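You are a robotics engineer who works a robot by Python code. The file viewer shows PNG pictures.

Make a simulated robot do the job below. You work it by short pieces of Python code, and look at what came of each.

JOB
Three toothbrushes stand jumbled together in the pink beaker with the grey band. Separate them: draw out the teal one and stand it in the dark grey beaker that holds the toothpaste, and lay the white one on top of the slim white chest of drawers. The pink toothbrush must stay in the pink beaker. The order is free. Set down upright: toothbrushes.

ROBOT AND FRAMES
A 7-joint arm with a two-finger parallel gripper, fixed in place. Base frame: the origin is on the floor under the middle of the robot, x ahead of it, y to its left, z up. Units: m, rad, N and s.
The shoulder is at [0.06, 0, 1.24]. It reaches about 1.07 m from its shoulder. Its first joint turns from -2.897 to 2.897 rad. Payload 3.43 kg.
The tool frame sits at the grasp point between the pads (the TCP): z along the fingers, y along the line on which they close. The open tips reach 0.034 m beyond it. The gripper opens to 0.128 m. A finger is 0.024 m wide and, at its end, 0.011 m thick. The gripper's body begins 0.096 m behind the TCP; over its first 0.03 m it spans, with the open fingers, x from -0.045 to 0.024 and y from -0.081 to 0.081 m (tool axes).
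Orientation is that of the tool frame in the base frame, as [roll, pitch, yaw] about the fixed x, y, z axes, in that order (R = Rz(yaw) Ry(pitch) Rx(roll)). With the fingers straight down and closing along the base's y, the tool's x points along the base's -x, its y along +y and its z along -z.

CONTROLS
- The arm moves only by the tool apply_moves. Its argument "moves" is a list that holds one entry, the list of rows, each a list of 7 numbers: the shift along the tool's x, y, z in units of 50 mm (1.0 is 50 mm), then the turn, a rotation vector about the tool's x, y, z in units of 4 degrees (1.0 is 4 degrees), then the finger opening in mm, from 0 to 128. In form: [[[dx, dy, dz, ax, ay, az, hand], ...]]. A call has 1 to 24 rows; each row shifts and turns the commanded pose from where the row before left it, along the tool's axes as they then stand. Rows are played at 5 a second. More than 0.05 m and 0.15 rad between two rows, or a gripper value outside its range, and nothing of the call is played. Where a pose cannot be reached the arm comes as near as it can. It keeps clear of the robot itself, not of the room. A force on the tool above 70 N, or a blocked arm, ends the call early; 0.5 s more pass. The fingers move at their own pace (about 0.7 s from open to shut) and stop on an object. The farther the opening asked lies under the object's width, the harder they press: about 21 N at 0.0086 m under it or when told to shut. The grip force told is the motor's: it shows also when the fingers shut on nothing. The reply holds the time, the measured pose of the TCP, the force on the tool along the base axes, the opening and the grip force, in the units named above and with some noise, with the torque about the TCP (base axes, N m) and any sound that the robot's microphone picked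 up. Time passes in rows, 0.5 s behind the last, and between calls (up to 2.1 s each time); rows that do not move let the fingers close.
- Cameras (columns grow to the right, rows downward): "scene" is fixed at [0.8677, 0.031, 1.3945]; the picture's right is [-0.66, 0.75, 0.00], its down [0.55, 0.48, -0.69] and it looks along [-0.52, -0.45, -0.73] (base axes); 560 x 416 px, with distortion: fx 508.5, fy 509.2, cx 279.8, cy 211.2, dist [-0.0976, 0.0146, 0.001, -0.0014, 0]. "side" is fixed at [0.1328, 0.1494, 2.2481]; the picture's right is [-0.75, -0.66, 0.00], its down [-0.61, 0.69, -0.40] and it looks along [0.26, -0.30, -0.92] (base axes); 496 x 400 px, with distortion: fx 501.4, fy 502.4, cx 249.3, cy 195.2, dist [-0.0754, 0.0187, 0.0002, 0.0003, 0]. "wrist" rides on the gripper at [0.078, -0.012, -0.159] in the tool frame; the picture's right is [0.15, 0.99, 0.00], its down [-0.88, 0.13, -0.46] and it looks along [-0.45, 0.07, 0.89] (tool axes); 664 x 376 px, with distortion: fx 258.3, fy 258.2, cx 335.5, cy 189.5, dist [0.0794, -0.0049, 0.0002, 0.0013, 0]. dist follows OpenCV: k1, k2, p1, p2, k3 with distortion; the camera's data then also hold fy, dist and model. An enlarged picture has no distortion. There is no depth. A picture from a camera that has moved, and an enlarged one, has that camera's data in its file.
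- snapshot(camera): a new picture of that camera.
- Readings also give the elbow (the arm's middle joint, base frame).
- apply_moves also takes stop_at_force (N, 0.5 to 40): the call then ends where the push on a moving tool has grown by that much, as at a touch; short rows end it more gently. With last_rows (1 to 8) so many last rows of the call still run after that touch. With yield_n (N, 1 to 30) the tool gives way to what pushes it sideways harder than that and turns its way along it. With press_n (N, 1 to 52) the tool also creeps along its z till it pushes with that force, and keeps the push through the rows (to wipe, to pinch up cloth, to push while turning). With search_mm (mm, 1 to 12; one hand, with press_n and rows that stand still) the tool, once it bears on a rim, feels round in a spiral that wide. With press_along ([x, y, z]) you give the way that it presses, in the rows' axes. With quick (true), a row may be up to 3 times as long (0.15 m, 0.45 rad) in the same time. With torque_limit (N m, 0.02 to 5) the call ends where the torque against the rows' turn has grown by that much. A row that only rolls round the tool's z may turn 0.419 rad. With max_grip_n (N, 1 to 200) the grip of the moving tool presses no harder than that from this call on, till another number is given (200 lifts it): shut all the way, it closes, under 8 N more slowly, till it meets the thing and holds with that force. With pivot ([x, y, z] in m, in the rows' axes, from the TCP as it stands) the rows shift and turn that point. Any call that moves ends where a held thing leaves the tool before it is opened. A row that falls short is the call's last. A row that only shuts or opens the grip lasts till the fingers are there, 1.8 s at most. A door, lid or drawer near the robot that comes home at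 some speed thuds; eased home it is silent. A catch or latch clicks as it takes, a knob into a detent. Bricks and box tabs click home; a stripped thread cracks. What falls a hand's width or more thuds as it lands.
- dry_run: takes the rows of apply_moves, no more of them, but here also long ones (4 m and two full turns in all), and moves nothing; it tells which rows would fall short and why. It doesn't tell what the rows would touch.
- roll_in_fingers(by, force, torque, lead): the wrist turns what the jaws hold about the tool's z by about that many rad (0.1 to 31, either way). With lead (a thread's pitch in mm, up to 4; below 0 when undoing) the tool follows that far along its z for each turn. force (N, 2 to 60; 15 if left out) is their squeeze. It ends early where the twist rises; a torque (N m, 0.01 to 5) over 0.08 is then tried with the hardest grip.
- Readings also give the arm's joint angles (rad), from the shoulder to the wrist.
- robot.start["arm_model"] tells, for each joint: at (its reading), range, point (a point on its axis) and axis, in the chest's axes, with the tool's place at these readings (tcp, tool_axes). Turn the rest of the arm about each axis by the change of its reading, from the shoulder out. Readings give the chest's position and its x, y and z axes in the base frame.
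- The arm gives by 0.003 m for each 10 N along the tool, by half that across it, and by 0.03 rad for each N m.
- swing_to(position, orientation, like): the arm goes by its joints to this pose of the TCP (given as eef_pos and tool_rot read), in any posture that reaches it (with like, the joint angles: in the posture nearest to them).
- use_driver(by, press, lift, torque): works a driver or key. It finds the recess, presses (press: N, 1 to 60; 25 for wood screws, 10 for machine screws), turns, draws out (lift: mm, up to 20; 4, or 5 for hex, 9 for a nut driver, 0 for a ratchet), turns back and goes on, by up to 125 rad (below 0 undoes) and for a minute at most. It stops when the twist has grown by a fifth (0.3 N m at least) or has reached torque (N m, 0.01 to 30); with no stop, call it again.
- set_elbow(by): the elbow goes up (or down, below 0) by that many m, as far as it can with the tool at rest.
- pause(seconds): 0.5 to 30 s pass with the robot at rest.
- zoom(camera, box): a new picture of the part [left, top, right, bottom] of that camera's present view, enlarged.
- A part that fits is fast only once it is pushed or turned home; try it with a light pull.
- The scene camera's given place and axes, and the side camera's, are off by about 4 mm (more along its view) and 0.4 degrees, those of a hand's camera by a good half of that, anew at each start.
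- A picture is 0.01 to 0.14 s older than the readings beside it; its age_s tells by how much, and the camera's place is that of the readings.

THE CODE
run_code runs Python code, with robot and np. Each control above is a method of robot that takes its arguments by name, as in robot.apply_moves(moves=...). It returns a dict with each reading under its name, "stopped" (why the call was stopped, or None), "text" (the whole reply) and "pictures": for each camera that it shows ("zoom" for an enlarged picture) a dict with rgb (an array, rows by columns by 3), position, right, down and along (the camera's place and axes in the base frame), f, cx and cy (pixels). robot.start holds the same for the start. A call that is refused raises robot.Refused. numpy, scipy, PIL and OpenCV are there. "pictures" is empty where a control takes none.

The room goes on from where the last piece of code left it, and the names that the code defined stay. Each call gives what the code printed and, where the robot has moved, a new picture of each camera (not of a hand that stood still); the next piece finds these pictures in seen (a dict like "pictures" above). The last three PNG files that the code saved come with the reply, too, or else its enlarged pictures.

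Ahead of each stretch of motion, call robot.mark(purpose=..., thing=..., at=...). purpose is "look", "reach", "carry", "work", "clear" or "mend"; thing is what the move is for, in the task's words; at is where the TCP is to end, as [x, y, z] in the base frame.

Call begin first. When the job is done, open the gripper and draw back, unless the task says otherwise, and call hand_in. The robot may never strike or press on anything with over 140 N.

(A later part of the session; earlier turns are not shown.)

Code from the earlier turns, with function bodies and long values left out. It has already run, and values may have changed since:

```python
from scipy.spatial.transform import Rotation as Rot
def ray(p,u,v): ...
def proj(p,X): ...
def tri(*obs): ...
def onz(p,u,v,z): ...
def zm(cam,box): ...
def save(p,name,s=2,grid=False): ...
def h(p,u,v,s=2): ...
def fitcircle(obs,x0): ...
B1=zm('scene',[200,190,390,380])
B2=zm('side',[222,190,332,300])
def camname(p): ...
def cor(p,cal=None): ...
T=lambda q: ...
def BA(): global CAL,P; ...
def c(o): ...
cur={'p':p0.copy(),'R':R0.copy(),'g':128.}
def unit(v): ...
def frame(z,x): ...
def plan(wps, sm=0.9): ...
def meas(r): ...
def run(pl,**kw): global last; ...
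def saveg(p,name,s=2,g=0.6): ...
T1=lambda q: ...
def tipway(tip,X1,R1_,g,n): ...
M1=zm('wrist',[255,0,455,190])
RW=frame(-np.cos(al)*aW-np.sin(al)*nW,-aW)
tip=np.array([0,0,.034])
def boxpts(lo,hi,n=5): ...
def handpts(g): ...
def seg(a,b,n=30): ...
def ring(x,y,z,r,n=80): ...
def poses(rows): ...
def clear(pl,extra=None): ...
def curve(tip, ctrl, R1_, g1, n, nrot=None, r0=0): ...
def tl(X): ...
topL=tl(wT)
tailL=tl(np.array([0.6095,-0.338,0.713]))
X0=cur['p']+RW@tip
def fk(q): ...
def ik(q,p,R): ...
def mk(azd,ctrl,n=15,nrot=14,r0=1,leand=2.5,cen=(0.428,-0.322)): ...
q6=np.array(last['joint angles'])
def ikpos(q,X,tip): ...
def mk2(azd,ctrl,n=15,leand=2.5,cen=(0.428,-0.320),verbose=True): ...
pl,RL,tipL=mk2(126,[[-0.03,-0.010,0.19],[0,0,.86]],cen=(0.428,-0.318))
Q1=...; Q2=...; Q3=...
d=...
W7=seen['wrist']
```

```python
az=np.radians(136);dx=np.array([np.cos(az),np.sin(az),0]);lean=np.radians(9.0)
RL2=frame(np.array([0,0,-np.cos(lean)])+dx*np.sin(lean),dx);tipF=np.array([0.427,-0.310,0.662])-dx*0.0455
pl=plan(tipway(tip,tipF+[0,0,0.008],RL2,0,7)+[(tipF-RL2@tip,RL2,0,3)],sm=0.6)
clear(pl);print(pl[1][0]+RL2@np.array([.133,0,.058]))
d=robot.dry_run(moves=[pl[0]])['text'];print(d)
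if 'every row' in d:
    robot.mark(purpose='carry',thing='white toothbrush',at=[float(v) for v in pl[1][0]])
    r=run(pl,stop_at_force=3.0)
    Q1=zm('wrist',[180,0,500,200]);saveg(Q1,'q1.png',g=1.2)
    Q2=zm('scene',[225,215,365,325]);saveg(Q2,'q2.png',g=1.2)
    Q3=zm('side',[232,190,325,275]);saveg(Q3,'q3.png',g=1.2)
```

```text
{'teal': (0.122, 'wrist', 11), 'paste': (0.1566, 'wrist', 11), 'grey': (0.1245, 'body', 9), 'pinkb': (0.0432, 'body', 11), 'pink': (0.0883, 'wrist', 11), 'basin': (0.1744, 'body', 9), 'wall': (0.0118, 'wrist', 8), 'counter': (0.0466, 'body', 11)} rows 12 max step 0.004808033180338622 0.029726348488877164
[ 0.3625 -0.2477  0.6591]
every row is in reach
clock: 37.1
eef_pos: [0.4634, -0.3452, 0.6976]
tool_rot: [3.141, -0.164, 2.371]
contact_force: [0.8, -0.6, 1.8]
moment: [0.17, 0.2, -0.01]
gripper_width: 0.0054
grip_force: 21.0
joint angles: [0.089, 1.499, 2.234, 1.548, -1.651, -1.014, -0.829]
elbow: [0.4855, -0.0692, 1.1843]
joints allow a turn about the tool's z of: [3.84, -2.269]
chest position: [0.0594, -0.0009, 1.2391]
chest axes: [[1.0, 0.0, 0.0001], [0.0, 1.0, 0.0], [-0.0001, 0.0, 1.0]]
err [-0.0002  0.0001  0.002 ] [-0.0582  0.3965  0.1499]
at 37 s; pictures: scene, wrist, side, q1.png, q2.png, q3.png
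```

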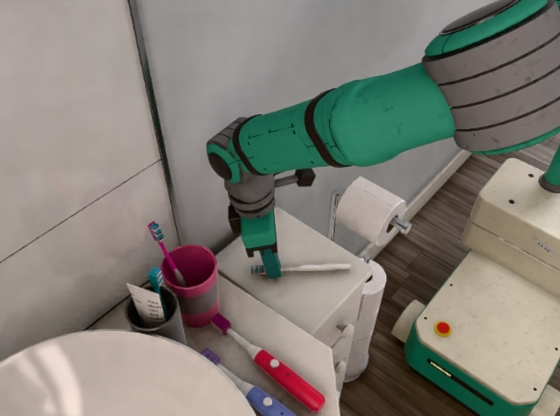

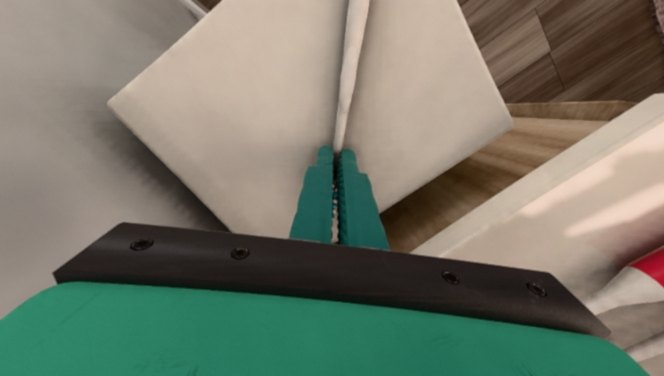

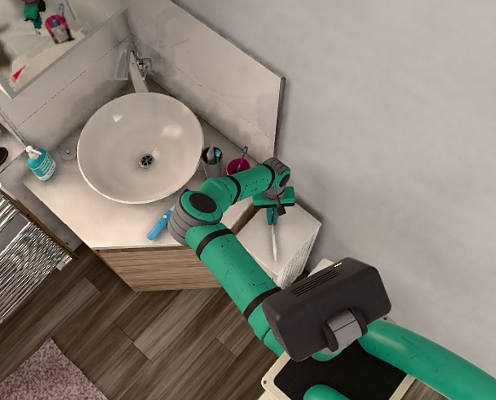

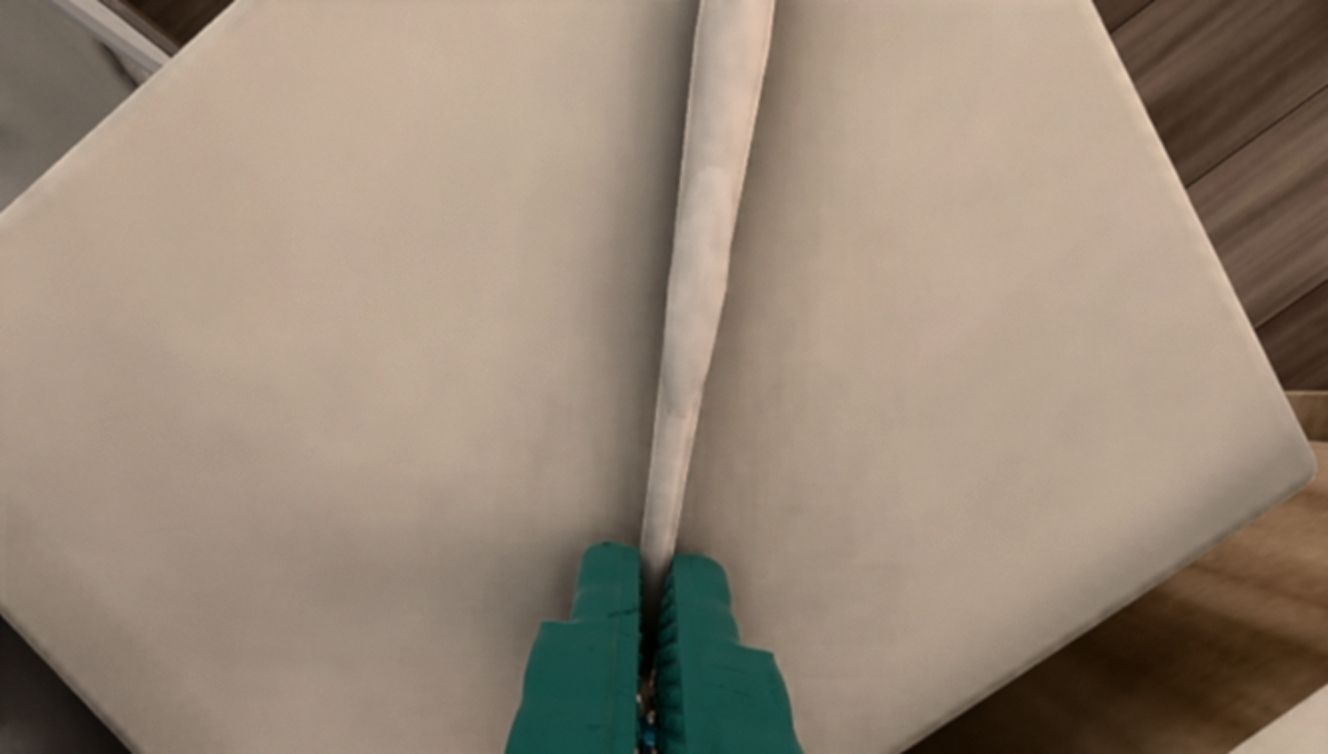

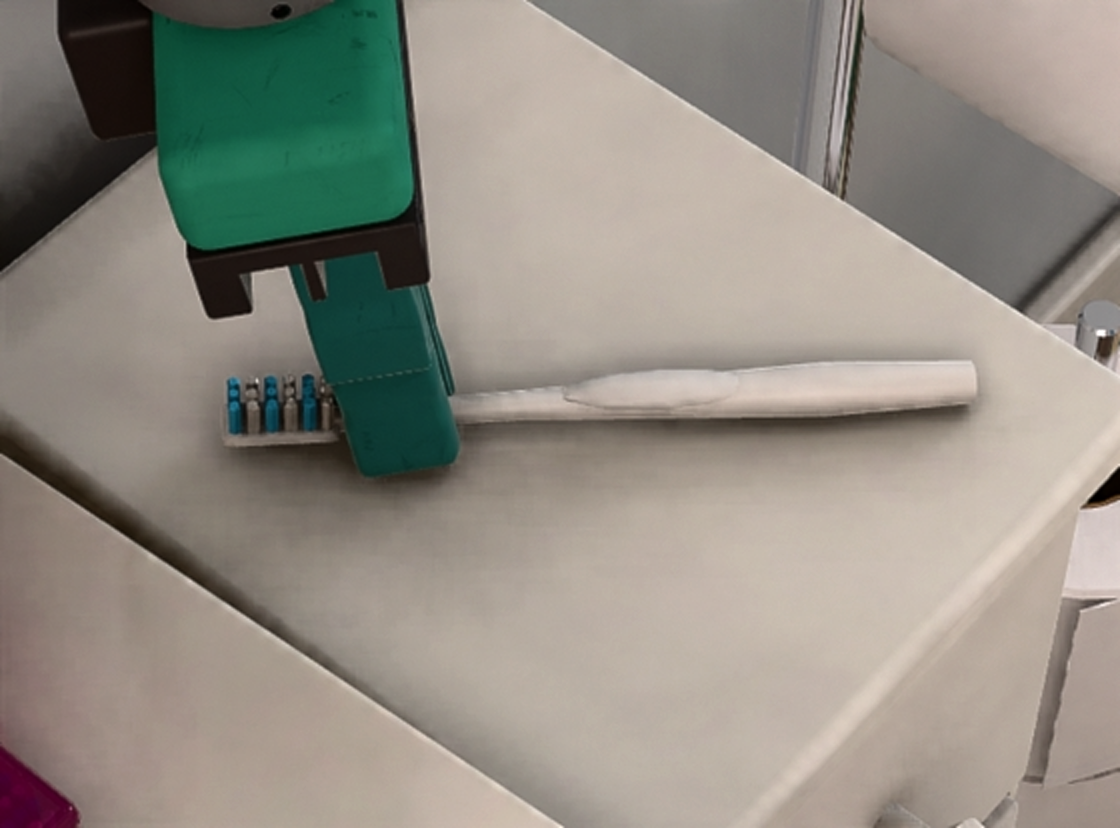

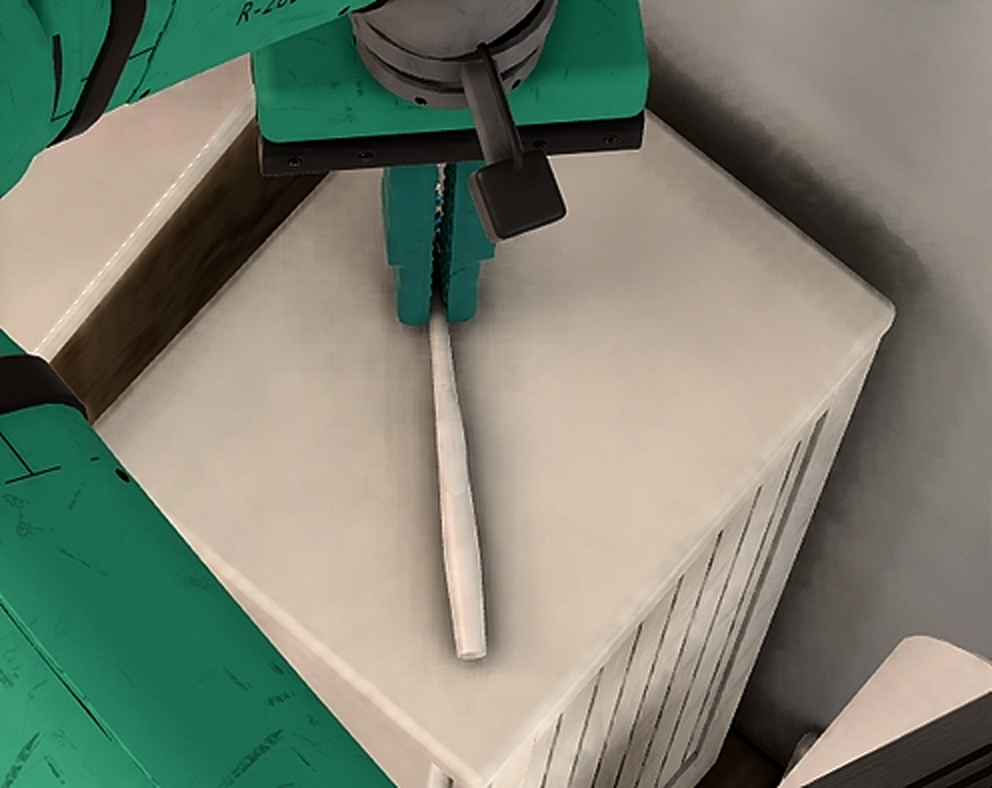

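```python
pa=cur['p'].copy();RE=frame([0,0,-1],dx);pe=np.array([0.43,-0.30,0.87])
pl=plan([(pa,RL2,14,3),(pa,RL2,30,2),(pa+[0,0.002,0.035],RL2,50,3),(pe,RE,100,6)],sm=0.7)
clear(pl);d=robot.dry_run(moves=[pl[0]])['text'];print(d)
if 'every row' in d:
    robot.mark(purpose='clear',thing='white toothbrush',at=[float(v) for v in pe])
    r=run(pl)
    U1=zm('wrist',[200,0,480,180]);saveg(U1,'u1.png',g=1.1)
    U2=zm('scene',[110,190,380,390]);saveg(U2,'u2.png',g=1)
    U3=zm('side',[190,130,330,290]);saveg(U3,'u3.png',g=1)
```

```text
{'teal': (0.122, 'wrist', 4), 'paste': (0.1561, 'body', 8), 'grey': (0.1245, 'body', 5), 'pinkb': (0.0432, 'body', 4), 'pink': (0.0883, 'wrist', 4), 'basin': (0.1743, 'body', 6), 'wall': (0.0118, 'wrist', 0), 'counter': (0.0466, 'body', 0)} rows 16 max step 0.02496585655589739 0.026179938779914952
every row is in reach
clock: 41.4
eef_pos: [0.4294, -0.3003, 0.8691]
tool_rot: [3.14, -0.001, 2.377]
contact_force: [0.9, 0.0, 0.2]
moment: [-0.01, 0.05, -0.03]
gripper_width: 0.0986
grip_force: 0.1
joint angles: [-0.12, 1.841, 2.107, 2.065, -1.574, -0.977, -1.105]
elbow: [0.487, 0.0166, 1.3333]
joints allow a turn about the tool's z of: [4.014, -1.92]
chest position: [0.0594, -0.0008, 1.2391]
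chest axes: [[1.0, 0.0, 0.0001], [0.0, 1.0, 0.0], [-0.0001, 0.0, 1.0]]
err [-0.0006 -0.0003 -0.0009] [-0.0912  0.0574 -0.192 ]
at 41 s; pictures: scene, wrist, side, u1.png, u2.png, u3.png
```

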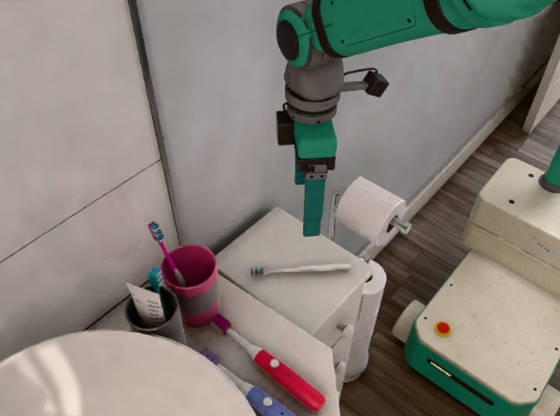

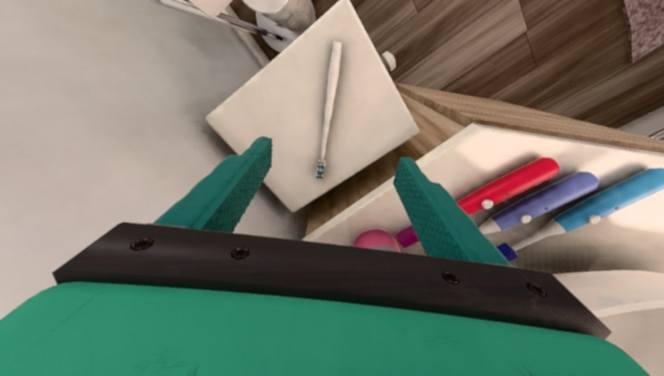

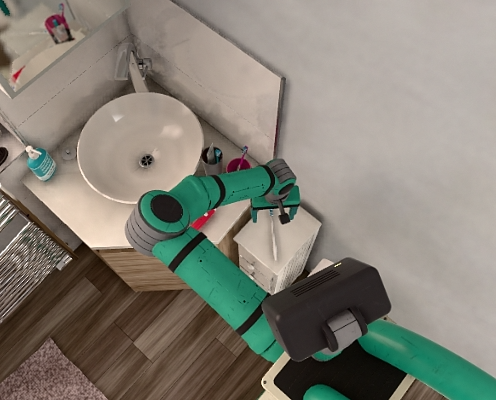

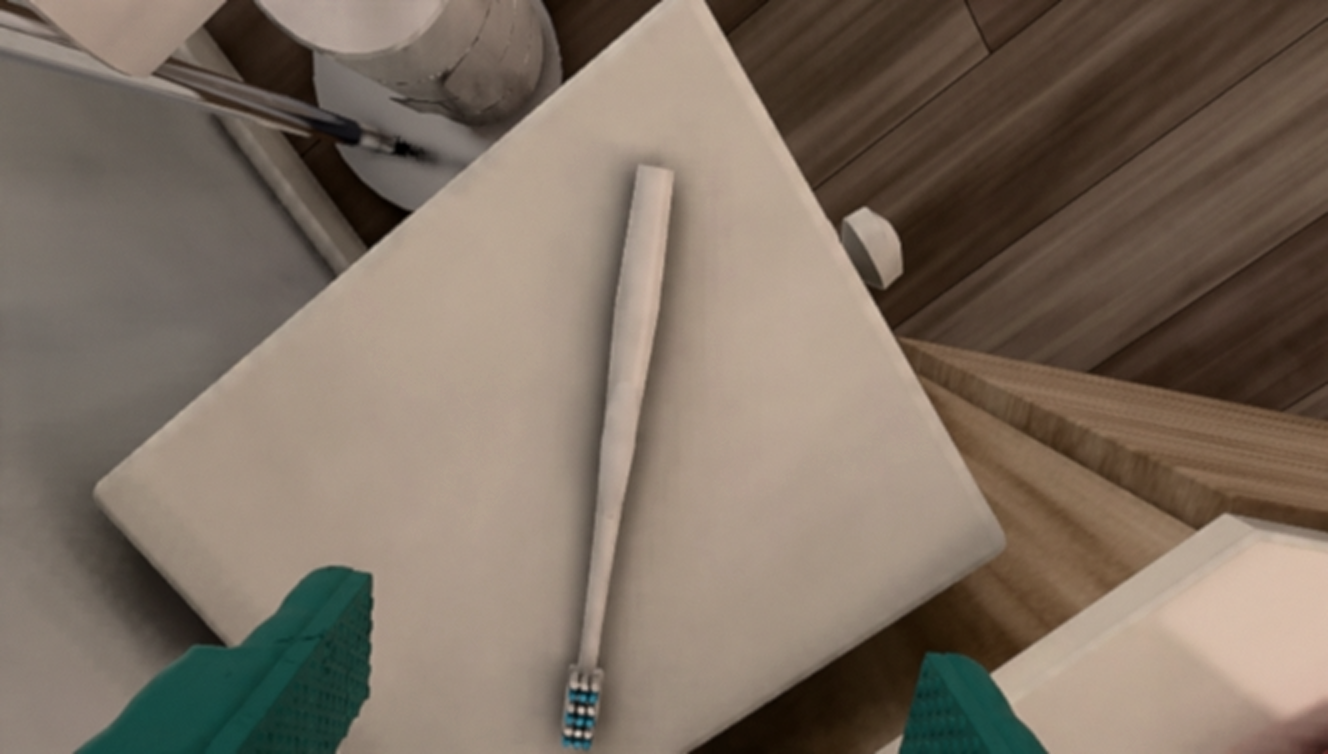

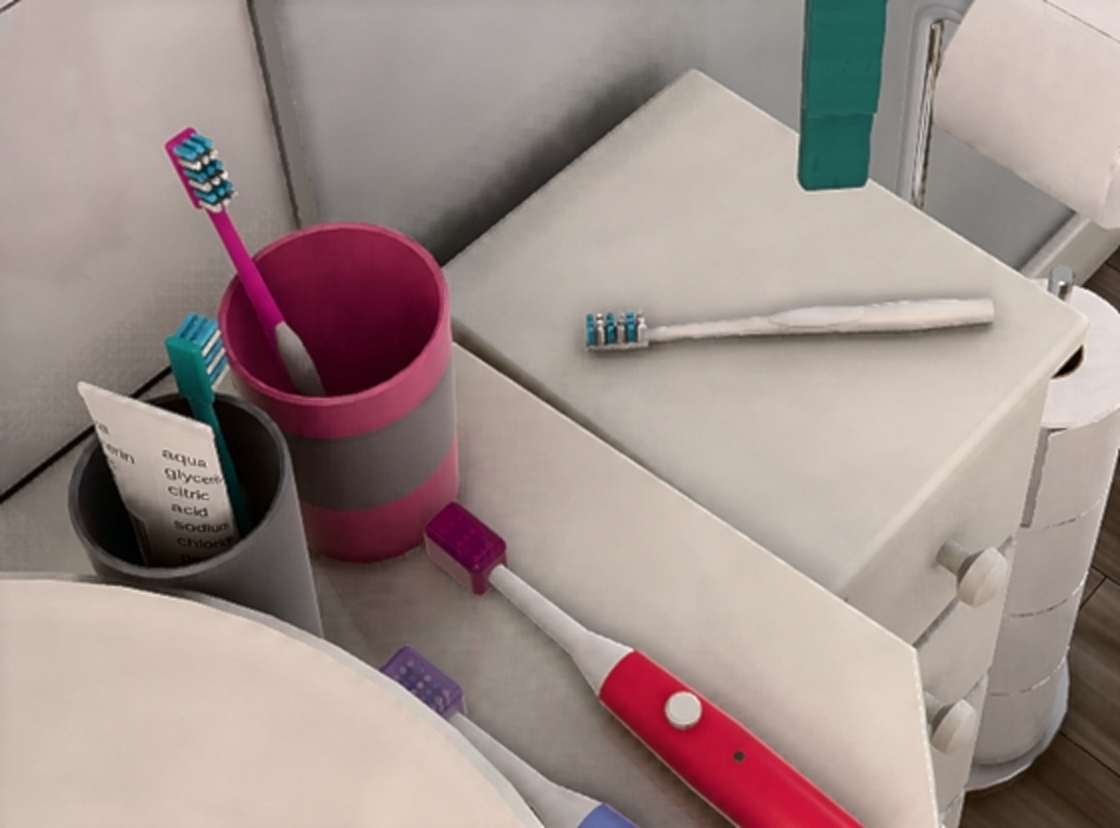

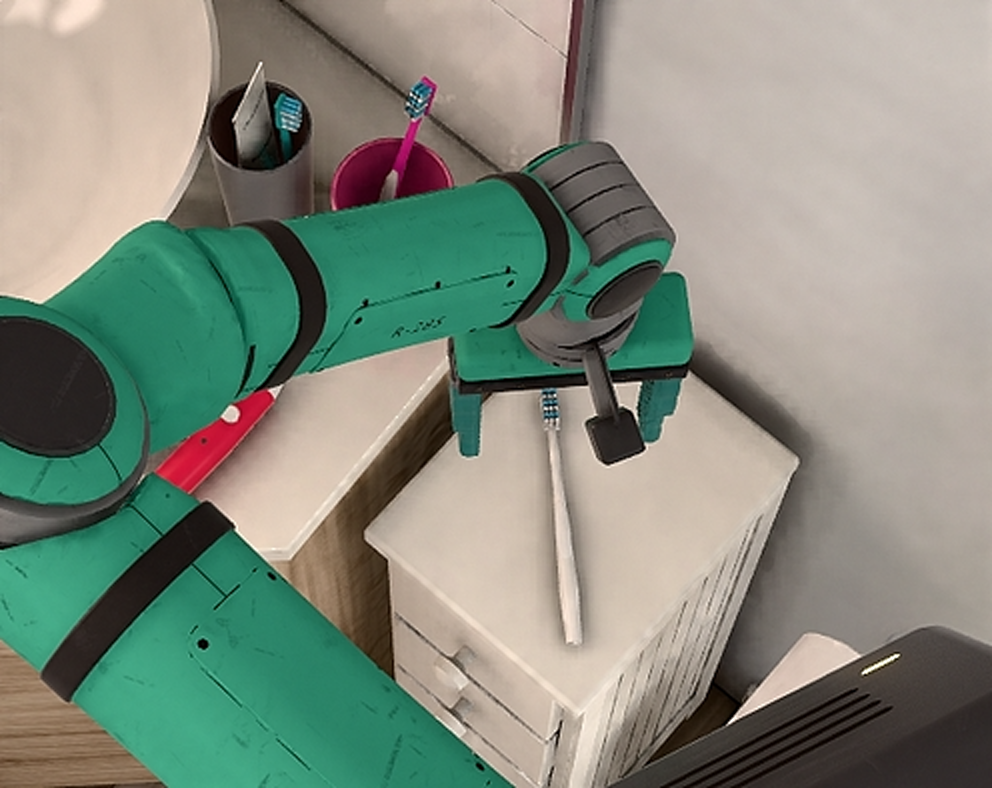

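Request:
hand_in()

```text
Handed in.
```

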